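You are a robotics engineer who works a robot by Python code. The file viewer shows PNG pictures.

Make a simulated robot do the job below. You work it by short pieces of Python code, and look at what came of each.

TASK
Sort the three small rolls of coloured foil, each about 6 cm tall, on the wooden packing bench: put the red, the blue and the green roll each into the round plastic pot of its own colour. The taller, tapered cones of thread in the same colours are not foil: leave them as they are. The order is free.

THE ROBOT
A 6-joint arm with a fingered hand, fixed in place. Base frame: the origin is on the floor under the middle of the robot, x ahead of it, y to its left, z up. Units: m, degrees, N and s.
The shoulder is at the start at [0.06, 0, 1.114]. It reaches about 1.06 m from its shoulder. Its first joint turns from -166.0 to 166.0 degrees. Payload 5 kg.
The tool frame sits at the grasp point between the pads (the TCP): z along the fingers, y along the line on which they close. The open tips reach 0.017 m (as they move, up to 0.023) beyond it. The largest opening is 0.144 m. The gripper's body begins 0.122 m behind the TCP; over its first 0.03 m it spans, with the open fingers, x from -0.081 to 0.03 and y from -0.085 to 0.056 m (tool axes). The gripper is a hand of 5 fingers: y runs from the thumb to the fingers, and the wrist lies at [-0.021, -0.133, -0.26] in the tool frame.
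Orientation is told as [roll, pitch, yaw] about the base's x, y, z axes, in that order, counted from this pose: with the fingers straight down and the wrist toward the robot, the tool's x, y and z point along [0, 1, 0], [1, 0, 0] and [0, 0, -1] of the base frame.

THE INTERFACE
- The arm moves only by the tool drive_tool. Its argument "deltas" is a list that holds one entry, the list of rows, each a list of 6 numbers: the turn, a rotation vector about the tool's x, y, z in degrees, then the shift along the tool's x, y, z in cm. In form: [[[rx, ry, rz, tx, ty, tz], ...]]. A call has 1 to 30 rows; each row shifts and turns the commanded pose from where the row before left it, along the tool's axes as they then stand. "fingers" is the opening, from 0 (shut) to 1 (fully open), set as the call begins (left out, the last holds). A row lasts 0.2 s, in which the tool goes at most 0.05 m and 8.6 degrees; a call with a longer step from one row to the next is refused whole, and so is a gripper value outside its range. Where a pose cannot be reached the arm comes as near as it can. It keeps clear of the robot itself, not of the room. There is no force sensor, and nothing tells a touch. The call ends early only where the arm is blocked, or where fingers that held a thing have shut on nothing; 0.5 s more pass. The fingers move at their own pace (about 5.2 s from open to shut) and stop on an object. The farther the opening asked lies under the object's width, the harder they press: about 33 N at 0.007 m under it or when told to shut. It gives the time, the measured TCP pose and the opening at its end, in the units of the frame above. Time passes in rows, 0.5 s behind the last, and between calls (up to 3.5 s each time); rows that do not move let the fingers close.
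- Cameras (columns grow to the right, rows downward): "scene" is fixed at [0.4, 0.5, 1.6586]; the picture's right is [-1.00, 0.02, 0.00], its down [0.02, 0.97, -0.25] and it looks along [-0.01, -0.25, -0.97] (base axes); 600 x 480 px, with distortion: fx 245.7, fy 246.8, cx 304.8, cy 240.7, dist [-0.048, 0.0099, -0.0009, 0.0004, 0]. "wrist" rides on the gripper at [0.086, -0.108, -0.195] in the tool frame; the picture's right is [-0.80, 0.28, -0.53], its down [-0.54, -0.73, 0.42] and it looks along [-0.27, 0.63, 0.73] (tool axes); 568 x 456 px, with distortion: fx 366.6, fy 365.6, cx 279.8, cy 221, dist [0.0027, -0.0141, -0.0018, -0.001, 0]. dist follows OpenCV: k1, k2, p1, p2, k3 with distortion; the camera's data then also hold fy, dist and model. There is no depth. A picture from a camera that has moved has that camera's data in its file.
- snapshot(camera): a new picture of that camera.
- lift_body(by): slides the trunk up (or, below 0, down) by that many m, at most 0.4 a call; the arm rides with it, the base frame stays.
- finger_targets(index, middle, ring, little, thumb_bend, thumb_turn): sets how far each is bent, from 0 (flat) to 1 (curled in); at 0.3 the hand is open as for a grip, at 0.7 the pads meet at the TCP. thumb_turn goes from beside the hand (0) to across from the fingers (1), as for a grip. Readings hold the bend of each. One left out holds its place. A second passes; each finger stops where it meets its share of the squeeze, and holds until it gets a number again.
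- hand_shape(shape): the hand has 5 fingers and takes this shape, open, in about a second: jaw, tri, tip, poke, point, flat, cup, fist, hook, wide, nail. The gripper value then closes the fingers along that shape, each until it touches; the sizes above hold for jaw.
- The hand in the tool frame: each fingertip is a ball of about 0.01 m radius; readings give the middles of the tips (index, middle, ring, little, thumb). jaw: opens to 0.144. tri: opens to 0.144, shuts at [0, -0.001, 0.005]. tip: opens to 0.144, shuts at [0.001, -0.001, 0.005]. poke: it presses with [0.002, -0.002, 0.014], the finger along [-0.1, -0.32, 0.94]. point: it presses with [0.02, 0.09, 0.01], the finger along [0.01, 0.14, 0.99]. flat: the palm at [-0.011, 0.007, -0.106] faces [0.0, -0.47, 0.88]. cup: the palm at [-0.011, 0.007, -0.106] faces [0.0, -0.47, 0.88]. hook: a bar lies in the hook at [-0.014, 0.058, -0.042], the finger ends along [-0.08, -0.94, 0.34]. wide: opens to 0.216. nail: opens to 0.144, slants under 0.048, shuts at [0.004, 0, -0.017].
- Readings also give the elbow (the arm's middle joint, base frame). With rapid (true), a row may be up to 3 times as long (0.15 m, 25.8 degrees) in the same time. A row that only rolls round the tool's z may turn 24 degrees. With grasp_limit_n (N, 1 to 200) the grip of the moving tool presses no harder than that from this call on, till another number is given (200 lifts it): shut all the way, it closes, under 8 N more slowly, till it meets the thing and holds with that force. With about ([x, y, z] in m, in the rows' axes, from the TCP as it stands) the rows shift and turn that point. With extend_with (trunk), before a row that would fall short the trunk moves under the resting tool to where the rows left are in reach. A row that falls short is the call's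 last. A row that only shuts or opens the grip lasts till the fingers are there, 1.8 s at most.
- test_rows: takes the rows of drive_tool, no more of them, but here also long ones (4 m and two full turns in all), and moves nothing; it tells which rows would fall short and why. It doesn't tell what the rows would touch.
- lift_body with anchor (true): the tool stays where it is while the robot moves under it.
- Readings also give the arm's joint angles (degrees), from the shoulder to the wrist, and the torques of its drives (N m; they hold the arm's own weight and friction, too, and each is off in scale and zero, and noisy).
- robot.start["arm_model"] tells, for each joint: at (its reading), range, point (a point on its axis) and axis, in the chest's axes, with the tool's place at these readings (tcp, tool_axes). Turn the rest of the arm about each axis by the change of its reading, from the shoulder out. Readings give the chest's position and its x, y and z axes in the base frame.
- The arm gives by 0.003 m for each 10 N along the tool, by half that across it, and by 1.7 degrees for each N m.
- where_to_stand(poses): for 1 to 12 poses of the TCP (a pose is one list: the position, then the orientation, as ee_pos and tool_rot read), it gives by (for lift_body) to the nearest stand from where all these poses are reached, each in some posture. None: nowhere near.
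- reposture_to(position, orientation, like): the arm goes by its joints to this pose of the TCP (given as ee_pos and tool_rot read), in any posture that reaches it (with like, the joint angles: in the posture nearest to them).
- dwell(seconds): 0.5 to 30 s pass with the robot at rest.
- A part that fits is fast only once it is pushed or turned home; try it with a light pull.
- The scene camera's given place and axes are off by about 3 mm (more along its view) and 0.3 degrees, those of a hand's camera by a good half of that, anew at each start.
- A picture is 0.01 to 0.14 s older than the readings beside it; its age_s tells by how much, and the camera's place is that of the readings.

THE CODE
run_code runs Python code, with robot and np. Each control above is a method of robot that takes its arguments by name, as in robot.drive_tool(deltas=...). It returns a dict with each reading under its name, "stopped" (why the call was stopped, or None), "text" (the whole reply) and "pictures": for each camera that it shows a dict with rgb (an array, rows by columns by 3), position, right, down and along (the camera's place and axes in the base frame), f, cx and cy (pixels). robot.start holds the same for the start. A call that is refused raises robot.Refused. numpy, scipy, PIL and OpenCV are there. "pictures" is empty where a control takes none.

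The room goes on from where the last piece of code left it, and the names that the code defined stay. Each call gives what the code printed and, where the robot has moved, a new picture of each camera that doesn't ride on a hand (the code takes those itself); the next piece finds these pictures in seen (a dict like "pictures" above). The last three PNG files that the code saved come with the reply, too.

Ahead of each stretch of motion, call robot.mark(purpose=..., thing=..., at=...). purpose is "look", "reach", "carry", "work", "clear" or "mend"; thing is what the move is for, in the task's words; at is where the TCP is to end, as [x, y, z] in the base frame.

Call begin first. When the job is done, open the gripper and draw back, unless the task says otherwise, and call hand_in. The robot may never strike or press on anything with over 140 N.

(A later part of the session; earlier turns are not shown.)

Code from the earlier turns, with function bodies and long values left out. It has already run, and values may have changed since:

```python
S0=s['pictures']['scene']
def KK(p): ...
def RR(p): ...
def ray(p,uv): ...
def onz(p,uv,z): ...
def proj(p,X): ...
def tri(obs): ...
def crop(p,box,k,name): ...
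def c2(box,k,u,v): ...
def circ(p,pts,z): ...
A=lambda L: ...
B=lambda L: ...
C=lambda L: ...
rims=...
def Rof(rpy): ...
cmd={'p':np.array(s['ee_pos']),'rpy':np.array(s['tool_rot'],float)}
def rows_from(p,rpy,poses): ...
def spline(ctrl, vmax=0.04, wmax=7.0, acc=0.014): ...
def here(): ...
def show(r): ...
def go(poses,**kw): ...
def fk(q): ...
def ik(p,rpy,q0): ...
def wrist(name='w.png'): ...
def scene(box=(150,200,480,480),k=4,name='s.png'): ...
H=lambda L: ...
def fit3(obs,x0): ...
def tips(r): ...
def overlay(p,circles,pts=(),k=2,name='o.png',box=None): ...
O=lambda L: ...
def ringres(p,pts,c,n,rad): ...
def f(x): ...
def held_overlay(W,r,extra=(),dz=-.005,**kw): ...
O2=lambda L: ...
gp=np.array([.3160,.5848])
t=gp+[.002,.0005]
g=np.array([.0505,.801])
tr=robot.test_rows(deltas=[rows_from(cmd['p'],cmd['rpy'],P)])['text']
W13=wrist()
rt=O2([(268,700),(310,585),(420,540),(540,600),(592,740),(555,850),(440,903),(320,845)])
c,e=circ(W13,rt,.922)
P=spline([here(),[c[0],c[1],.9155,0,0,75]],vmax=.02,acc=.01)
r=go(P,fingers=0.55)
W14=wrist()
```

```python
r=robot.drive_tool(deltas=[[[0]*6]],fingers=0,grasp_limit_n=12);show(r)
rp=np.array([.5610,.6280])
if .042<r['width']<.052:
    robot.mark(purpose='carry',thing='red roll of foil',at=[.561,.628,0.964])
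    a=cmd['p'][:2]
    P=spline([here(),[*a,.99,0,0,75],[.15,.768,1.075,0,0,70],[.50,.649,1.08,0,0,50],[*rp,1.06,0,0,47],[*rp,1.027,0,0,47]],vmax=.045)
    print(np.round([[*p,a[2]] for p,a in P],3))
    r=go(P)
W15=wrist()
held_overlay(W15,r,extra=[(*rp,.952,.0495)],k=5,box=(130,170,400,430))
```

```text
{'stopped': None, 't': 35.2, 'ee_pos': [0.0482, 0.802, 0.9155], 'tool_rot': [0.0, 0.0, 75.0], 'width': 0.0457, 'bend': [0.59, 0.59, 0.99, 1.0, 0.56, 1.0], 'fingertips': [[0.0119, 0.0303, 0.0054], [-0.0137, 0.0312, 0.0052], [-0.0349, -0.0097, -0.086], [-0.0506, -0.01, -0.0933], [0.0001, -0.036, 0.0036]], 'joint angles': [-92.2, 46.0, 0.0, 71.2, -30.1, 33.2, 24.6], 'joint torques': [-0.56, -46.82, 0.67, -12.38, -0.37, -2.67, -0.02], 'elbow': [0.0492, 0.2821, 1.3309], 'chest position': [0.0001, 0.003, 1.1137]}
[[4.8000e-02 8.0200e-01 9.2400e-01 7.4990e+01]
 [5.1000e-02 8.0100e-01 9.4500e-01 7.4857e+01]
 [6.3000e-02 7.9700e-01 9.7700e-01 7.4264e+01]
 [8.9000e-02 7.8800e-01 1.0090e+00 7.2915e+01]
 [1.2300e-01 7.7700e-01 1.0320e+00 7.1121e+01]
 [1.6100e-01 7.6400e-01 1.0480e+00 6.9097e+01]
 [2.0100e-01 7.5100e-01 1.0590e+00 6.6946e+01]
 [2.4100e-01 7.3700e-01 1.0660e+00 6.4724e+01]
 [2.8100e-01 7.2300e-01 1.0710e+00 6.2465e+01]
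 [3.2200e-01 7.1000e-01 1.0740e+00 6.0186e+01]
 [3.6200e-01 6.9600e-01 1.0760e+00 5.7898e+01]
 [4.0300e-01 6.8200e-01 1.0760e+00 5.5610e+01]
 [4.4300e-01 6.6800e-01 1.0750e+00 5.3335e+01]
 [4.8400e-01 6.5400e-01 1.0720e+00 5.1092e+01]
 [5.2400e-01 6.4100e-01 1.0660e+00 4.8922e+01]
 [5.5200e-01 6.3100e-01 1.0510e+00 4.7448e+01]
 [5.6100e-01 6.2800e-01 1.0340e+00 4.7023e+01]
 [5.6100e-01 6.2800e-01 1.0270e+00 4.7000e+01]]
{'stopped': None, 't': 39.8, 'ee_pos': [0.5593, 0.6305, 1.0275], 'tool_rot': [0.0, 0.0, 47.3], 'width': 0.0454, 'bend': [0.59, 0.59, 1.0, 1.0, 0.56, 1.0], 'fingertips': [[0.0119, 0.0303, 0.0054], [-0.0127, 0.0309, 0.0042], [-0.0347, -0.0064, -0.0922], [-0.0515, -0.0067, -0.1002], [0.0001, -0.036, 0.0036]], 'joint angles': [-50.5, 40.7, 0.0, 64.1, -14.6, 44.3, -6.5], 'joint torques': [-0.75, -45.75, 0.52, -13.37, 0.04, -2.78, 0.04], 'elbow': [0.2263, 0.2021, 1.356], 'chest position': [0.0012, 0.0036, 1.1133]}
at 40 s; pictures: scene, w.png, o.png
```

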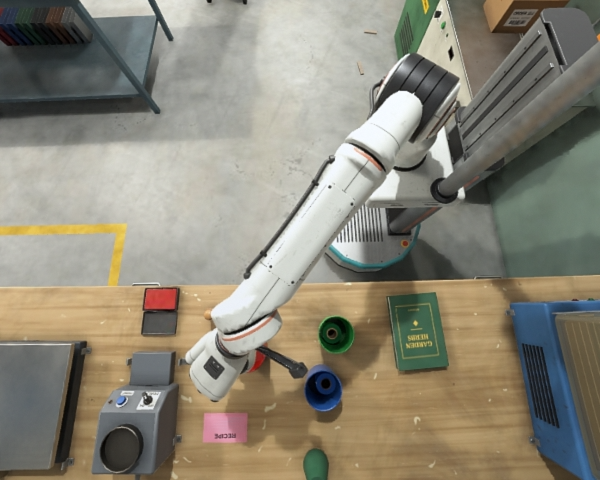

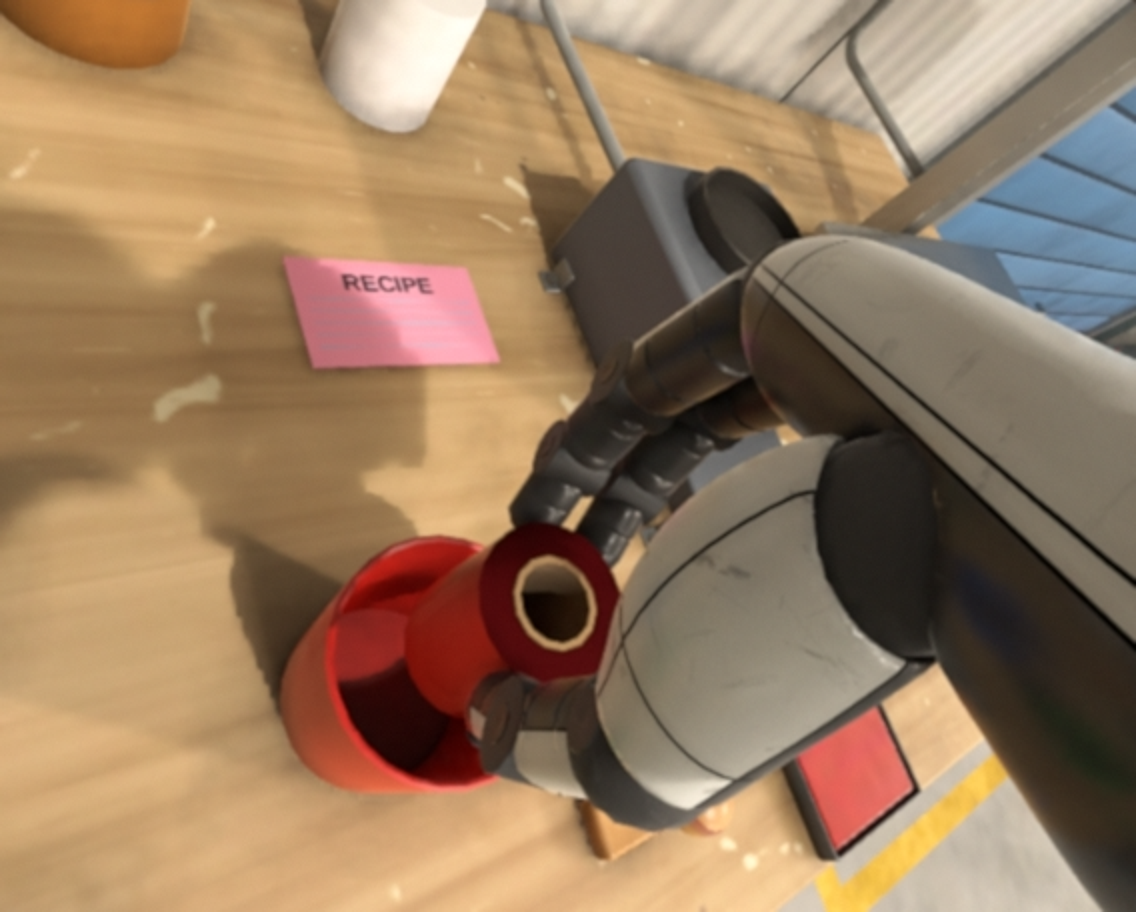

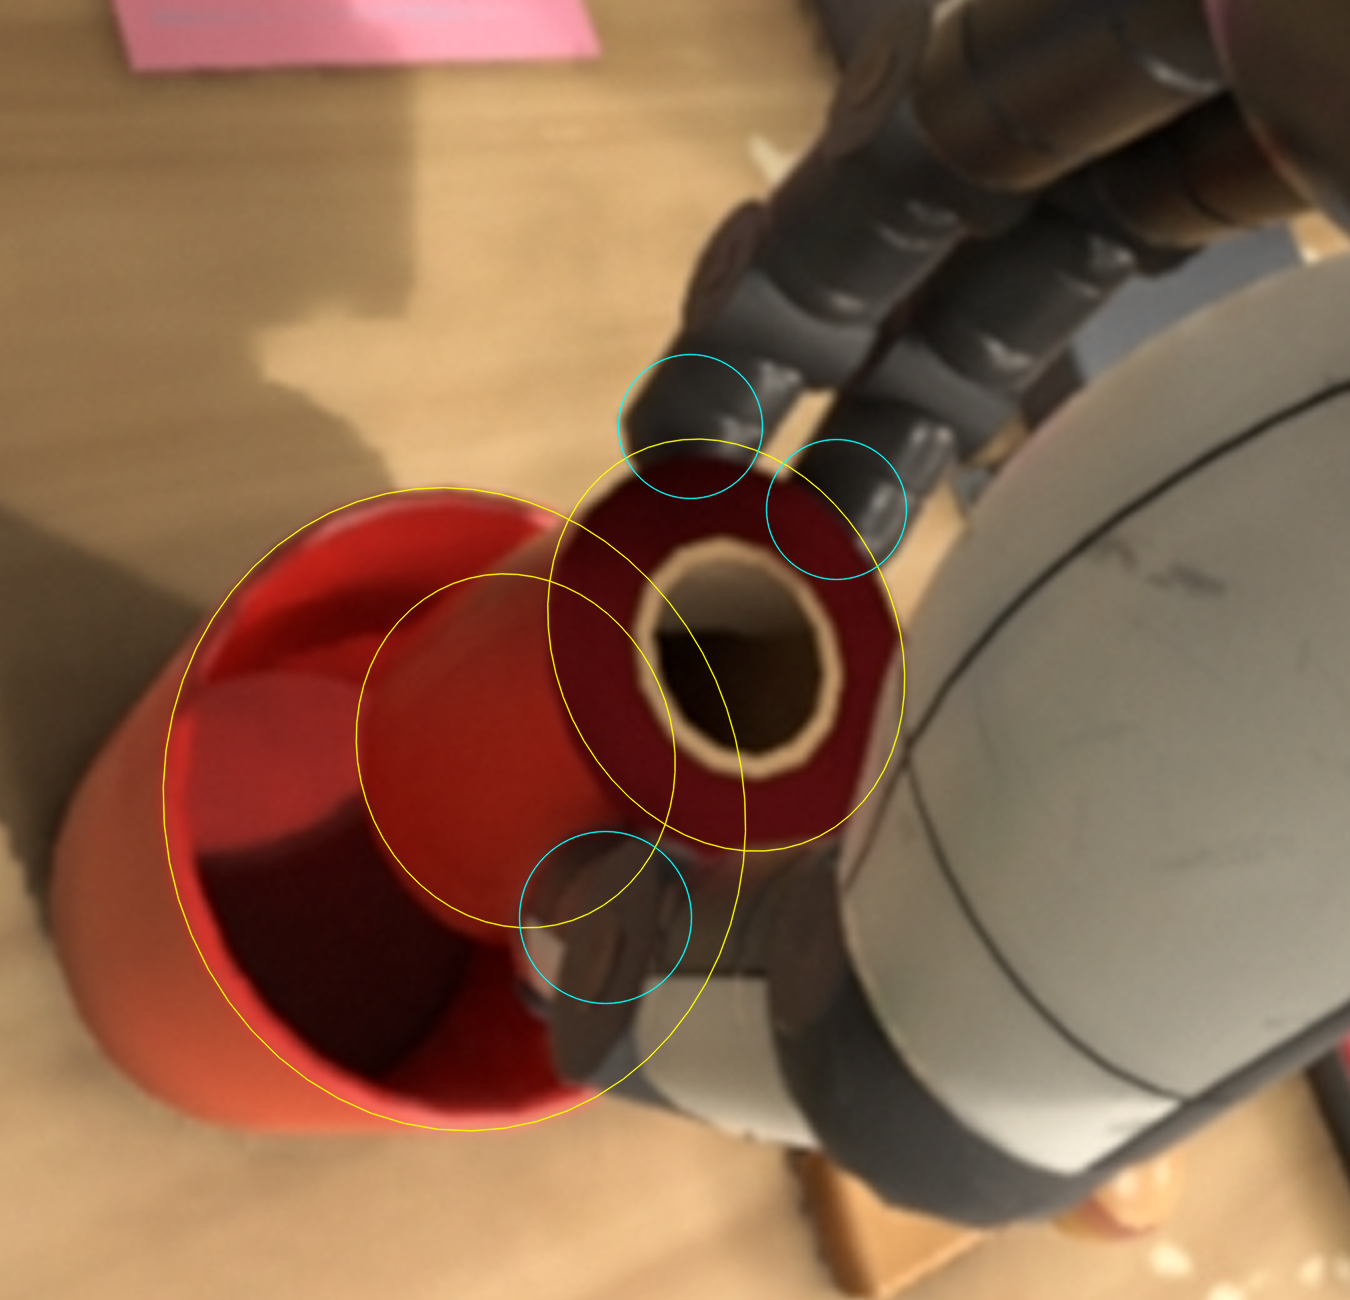

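```python
t=rp+[.0015,-.0005]
robot.mark(purpose='carry',thing='red roll of foil',at=[float(t[0]),float(t[1]),0.964])
P=spline([here(),[*t,.995,0,0,47],[*t,.964,0,0,47]],vmax=.02,acc=.009)
r=go(P)
if r['stopped'] is None and np.linalg.norm(np.array(r['ee_pos'][:2])-rp)<.005:
    robot.mark(purpose='clear',thing='red roll of foil',at=[float(t[0]),float(t[1]),0.964])
    r=robot.drive_tool(deltas=[[[0]*6]],fingers=0.385);show(r)
W16=wrist()
```

```text
{'stopped': None, 't': 41.5, 'ee_pos': [0.5615, 0.6272, 0.9647], 'tool_rot': [0.1, 0.0, 47.3], 'width': 0.0454, 'bend': [0.59, 0.59, 1.0, 1.0, 0.56, 1.0], 'fingertips': [[0.0119, 0.0303, 0.0054], [-0.0127, 0.0309, 0.0042], [-0.0347, -0.0064, -0.0922], [-0.0515, -0.0067, -0.1002], [0.0001, -0.036, 0.0036]], 'joint angles': [-50.3, 43.4, 0.0, 68.5, -12.6, 36.0, -3.8], 'joint torques': [-0.2, -47.5, 0.66, -12.71, 0.08, -3.0, 0.02], 'elbow': [0.2319, 0.2074, 1.3446], 'chest position': [0.0012, 0.0035, 1.1133]}
{'stopped': None, 't': 43.0, 'ee_pos': [0.5616, 0.6274, 0.9648], 'tool_rot': [0.0, 0.0, 47.3], 'width': 0.0543, 'bend': [0.56, 0.56, 1.0, 1.0, 0.54, 1.0], 'fingertips': [[0.0131, 0.0348, 0.0061], [-0.0127, 0.0361, 0.0053], [-0.0355, -0.0069, -0.0913], [-0.0519, -0.0086, -0.0984], [-0.0001, -0.0402, 0.0038]], 'joint angles': [-50.3, 43.5, 0.0, 68.5, -12.7, 36.0, -3.8], 'joint torques': [-0.23, -44.61, 0.69, -12.22, 0.09, -2.4, -0.04], 'elbow': [0.2319, 0.2074, 1.3446], 'chest position': [0.0012, 0.0035, 1.1133]}
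at 43 s; pictures: scene, w.png
```

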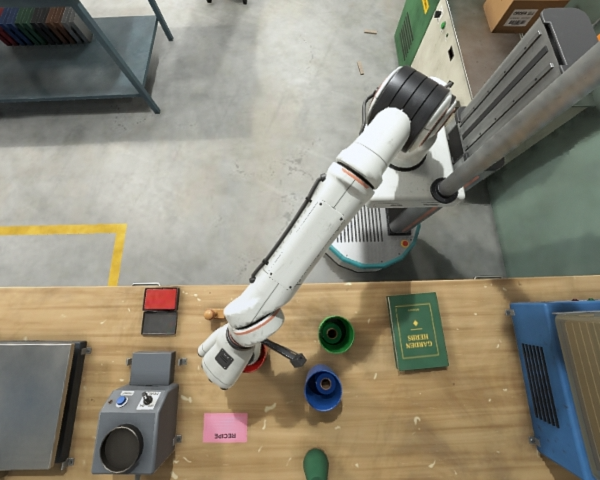

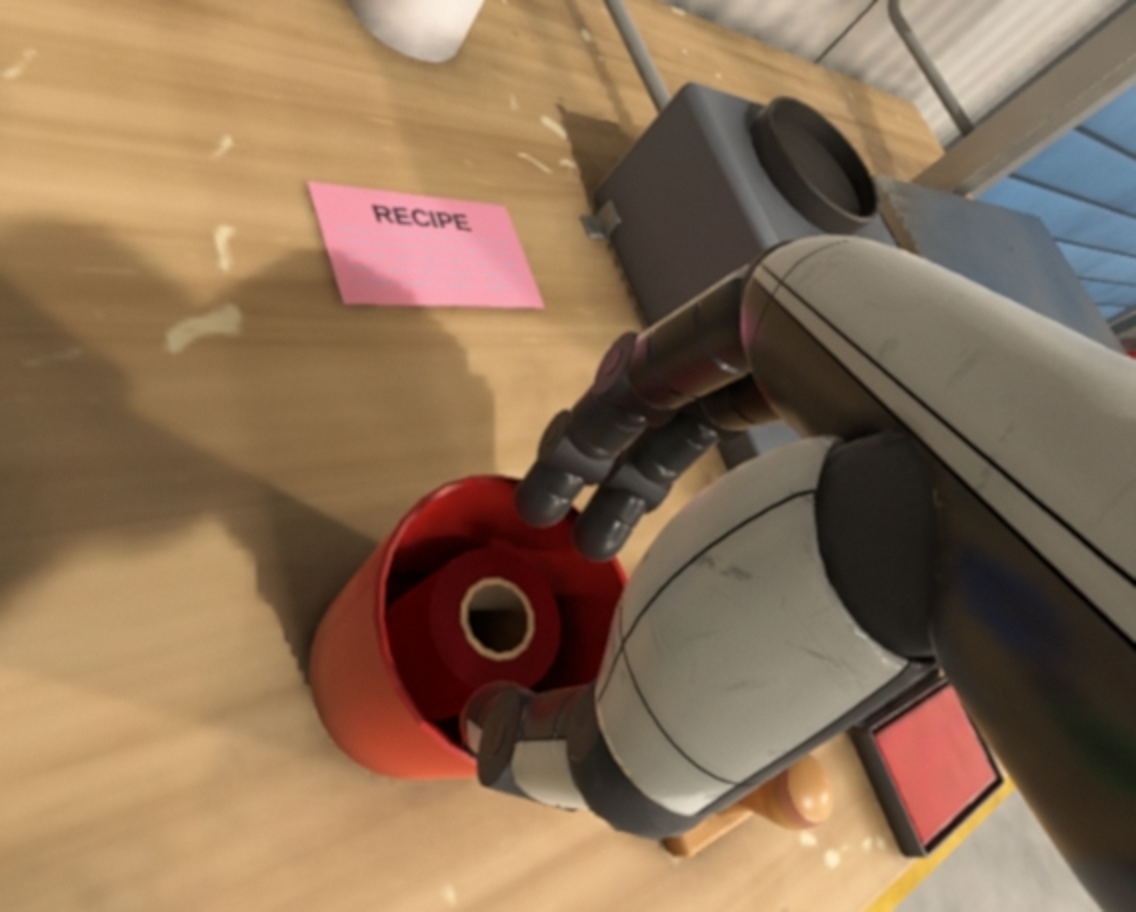

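```python
robot.mark(purpose='clear',thing='red roll of foil',at=[.54,.44,1.13])
P=spline([here(),[*t,1.08,0,0,47],[.54,.44,1.13,0,0,38]])
r=go(P,fingers=1.0)
S17=scene((180,260,480,480),4);W17=wrist()
crop(S0,(180,260,480,480),4,'s0.png')
print({k:circ(S0,v,.951)[0] for k,v in rims.items()})
```

```text
{'stopped': None, 't': 46.1, 'ee_pos': [0.5402, 0.4417, 1.1311], 'tool_rot': [0.2, 0.1, 38.1], 'width': 0.1374, 'bend': [0.32, 0.3, 0.95, 0.96, 0.33, 0.97], 'fingertips': [[0.0117, 0.0772, 0.0058], [-0.0124, 0.082, 0.0048], [-0.0357, -0.01, -0.0791], [-0.0521, -0.0115, -0.089], [0.0, -0.0826, 0.0032]], 'joint angles': [-41.2, 11.4, 0.0, 92.5, -14.5, 45.5, -7.1], 'joint torques': [-0.04, -32.38, 0.79, -12.97, 0.15, -2.87, -0.06], 'elbow': [0.1414, 0.072, 1.4522], 'chest position': [0.0014, 0.0024, 1.1136]}
{'red': array([0.5598, 0.6254, 0.0502]), 'green': array([0.3165, 0.5823, 0.0505]), 'blue': array([0.3576, 0.7216, 0.05  ])}
at 48 s; pictures: scene, s.png, w.png, s0.png
```

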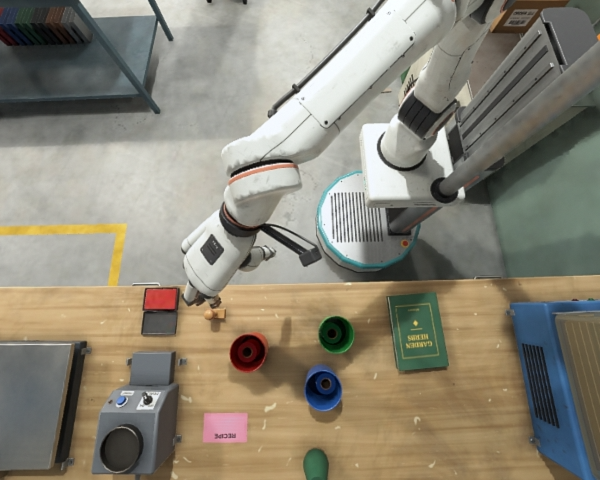

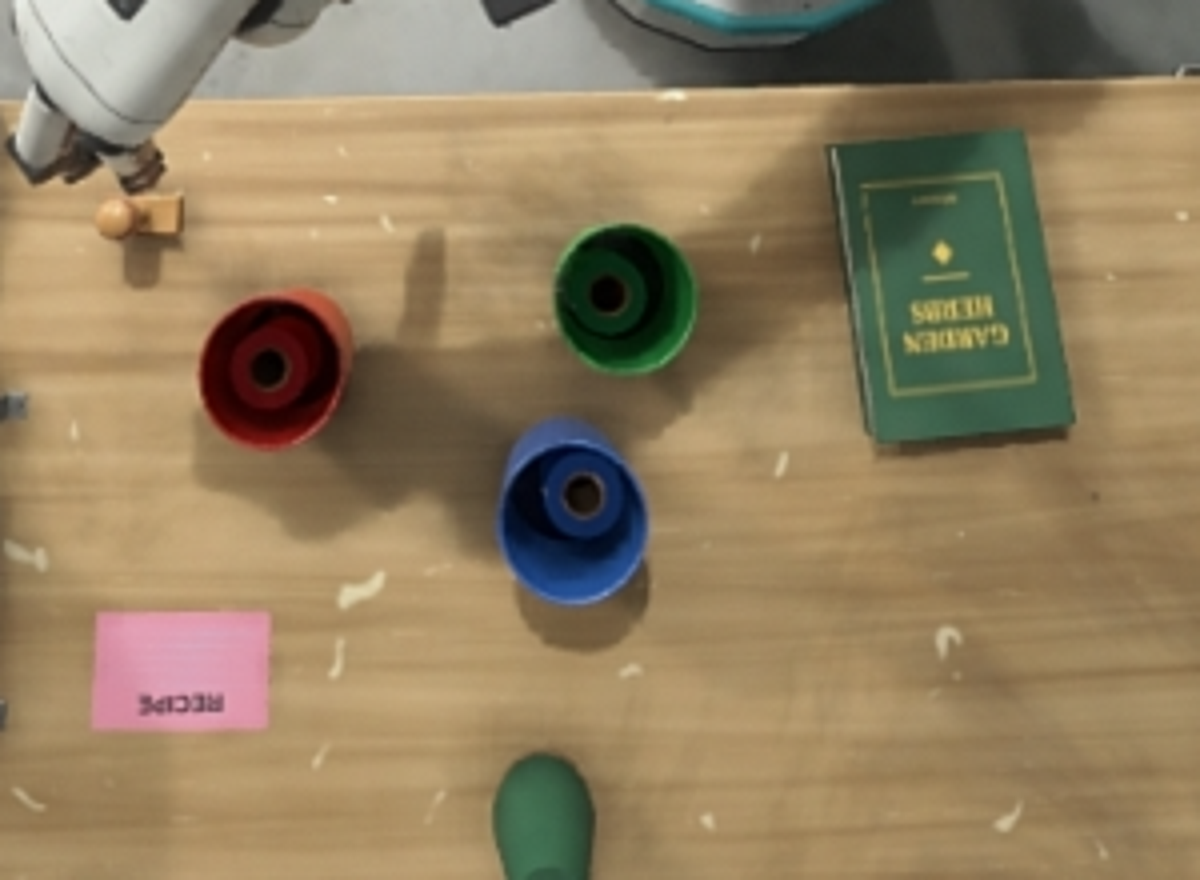

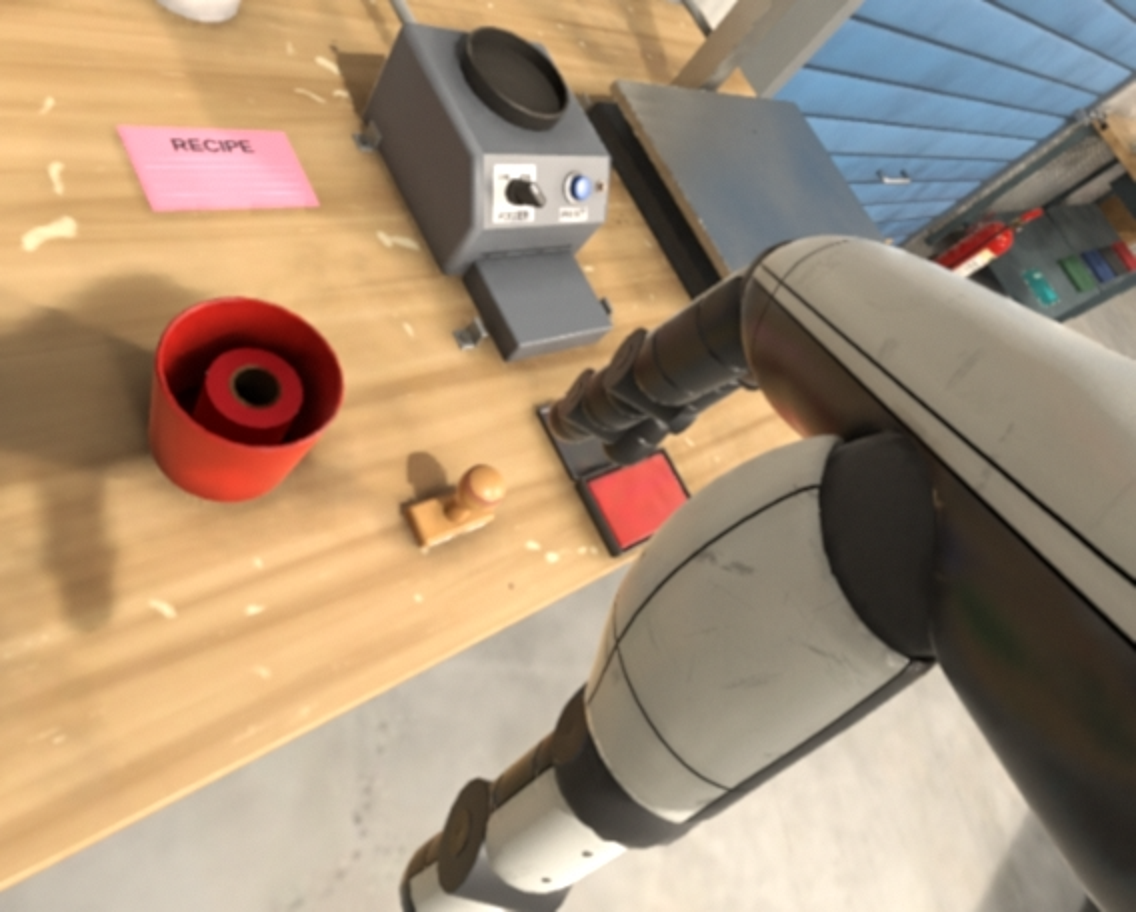

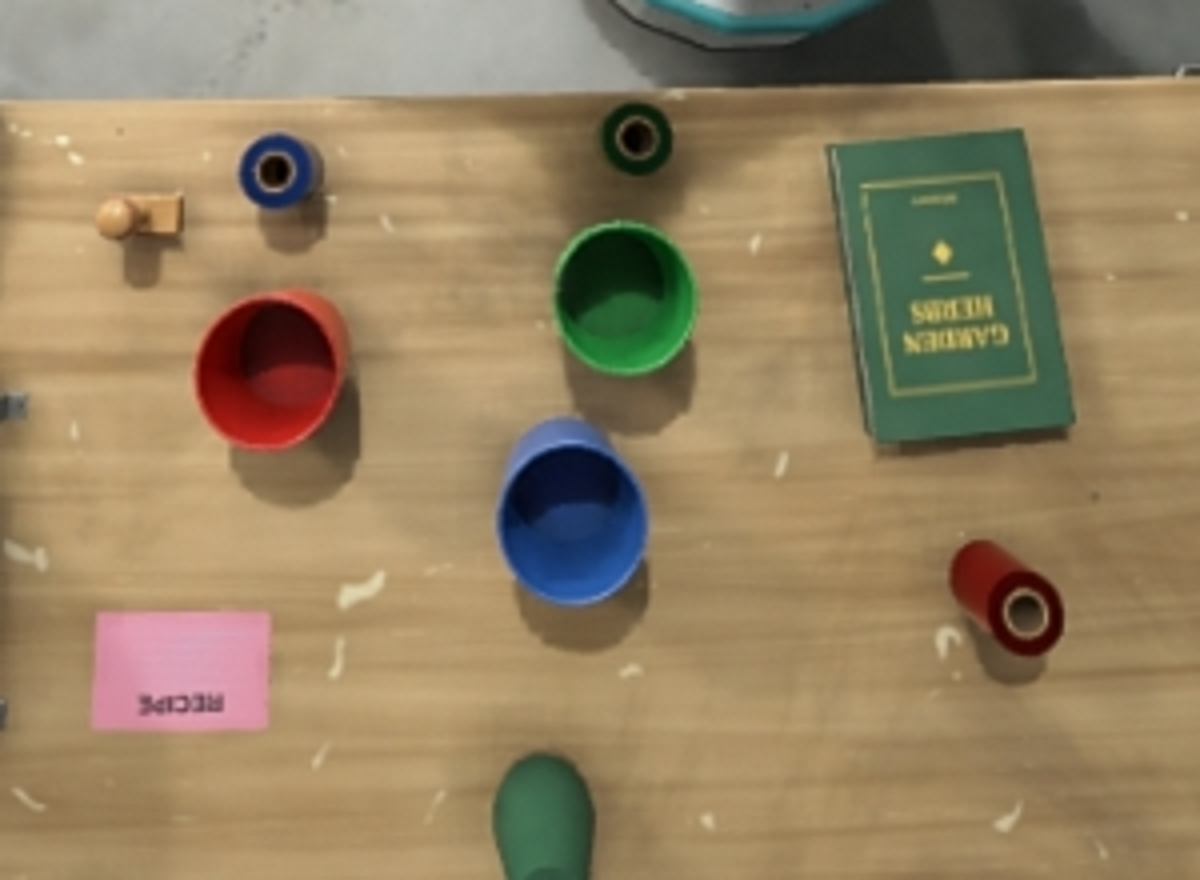

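Request:
hand_in()

```text
Handed in.
```

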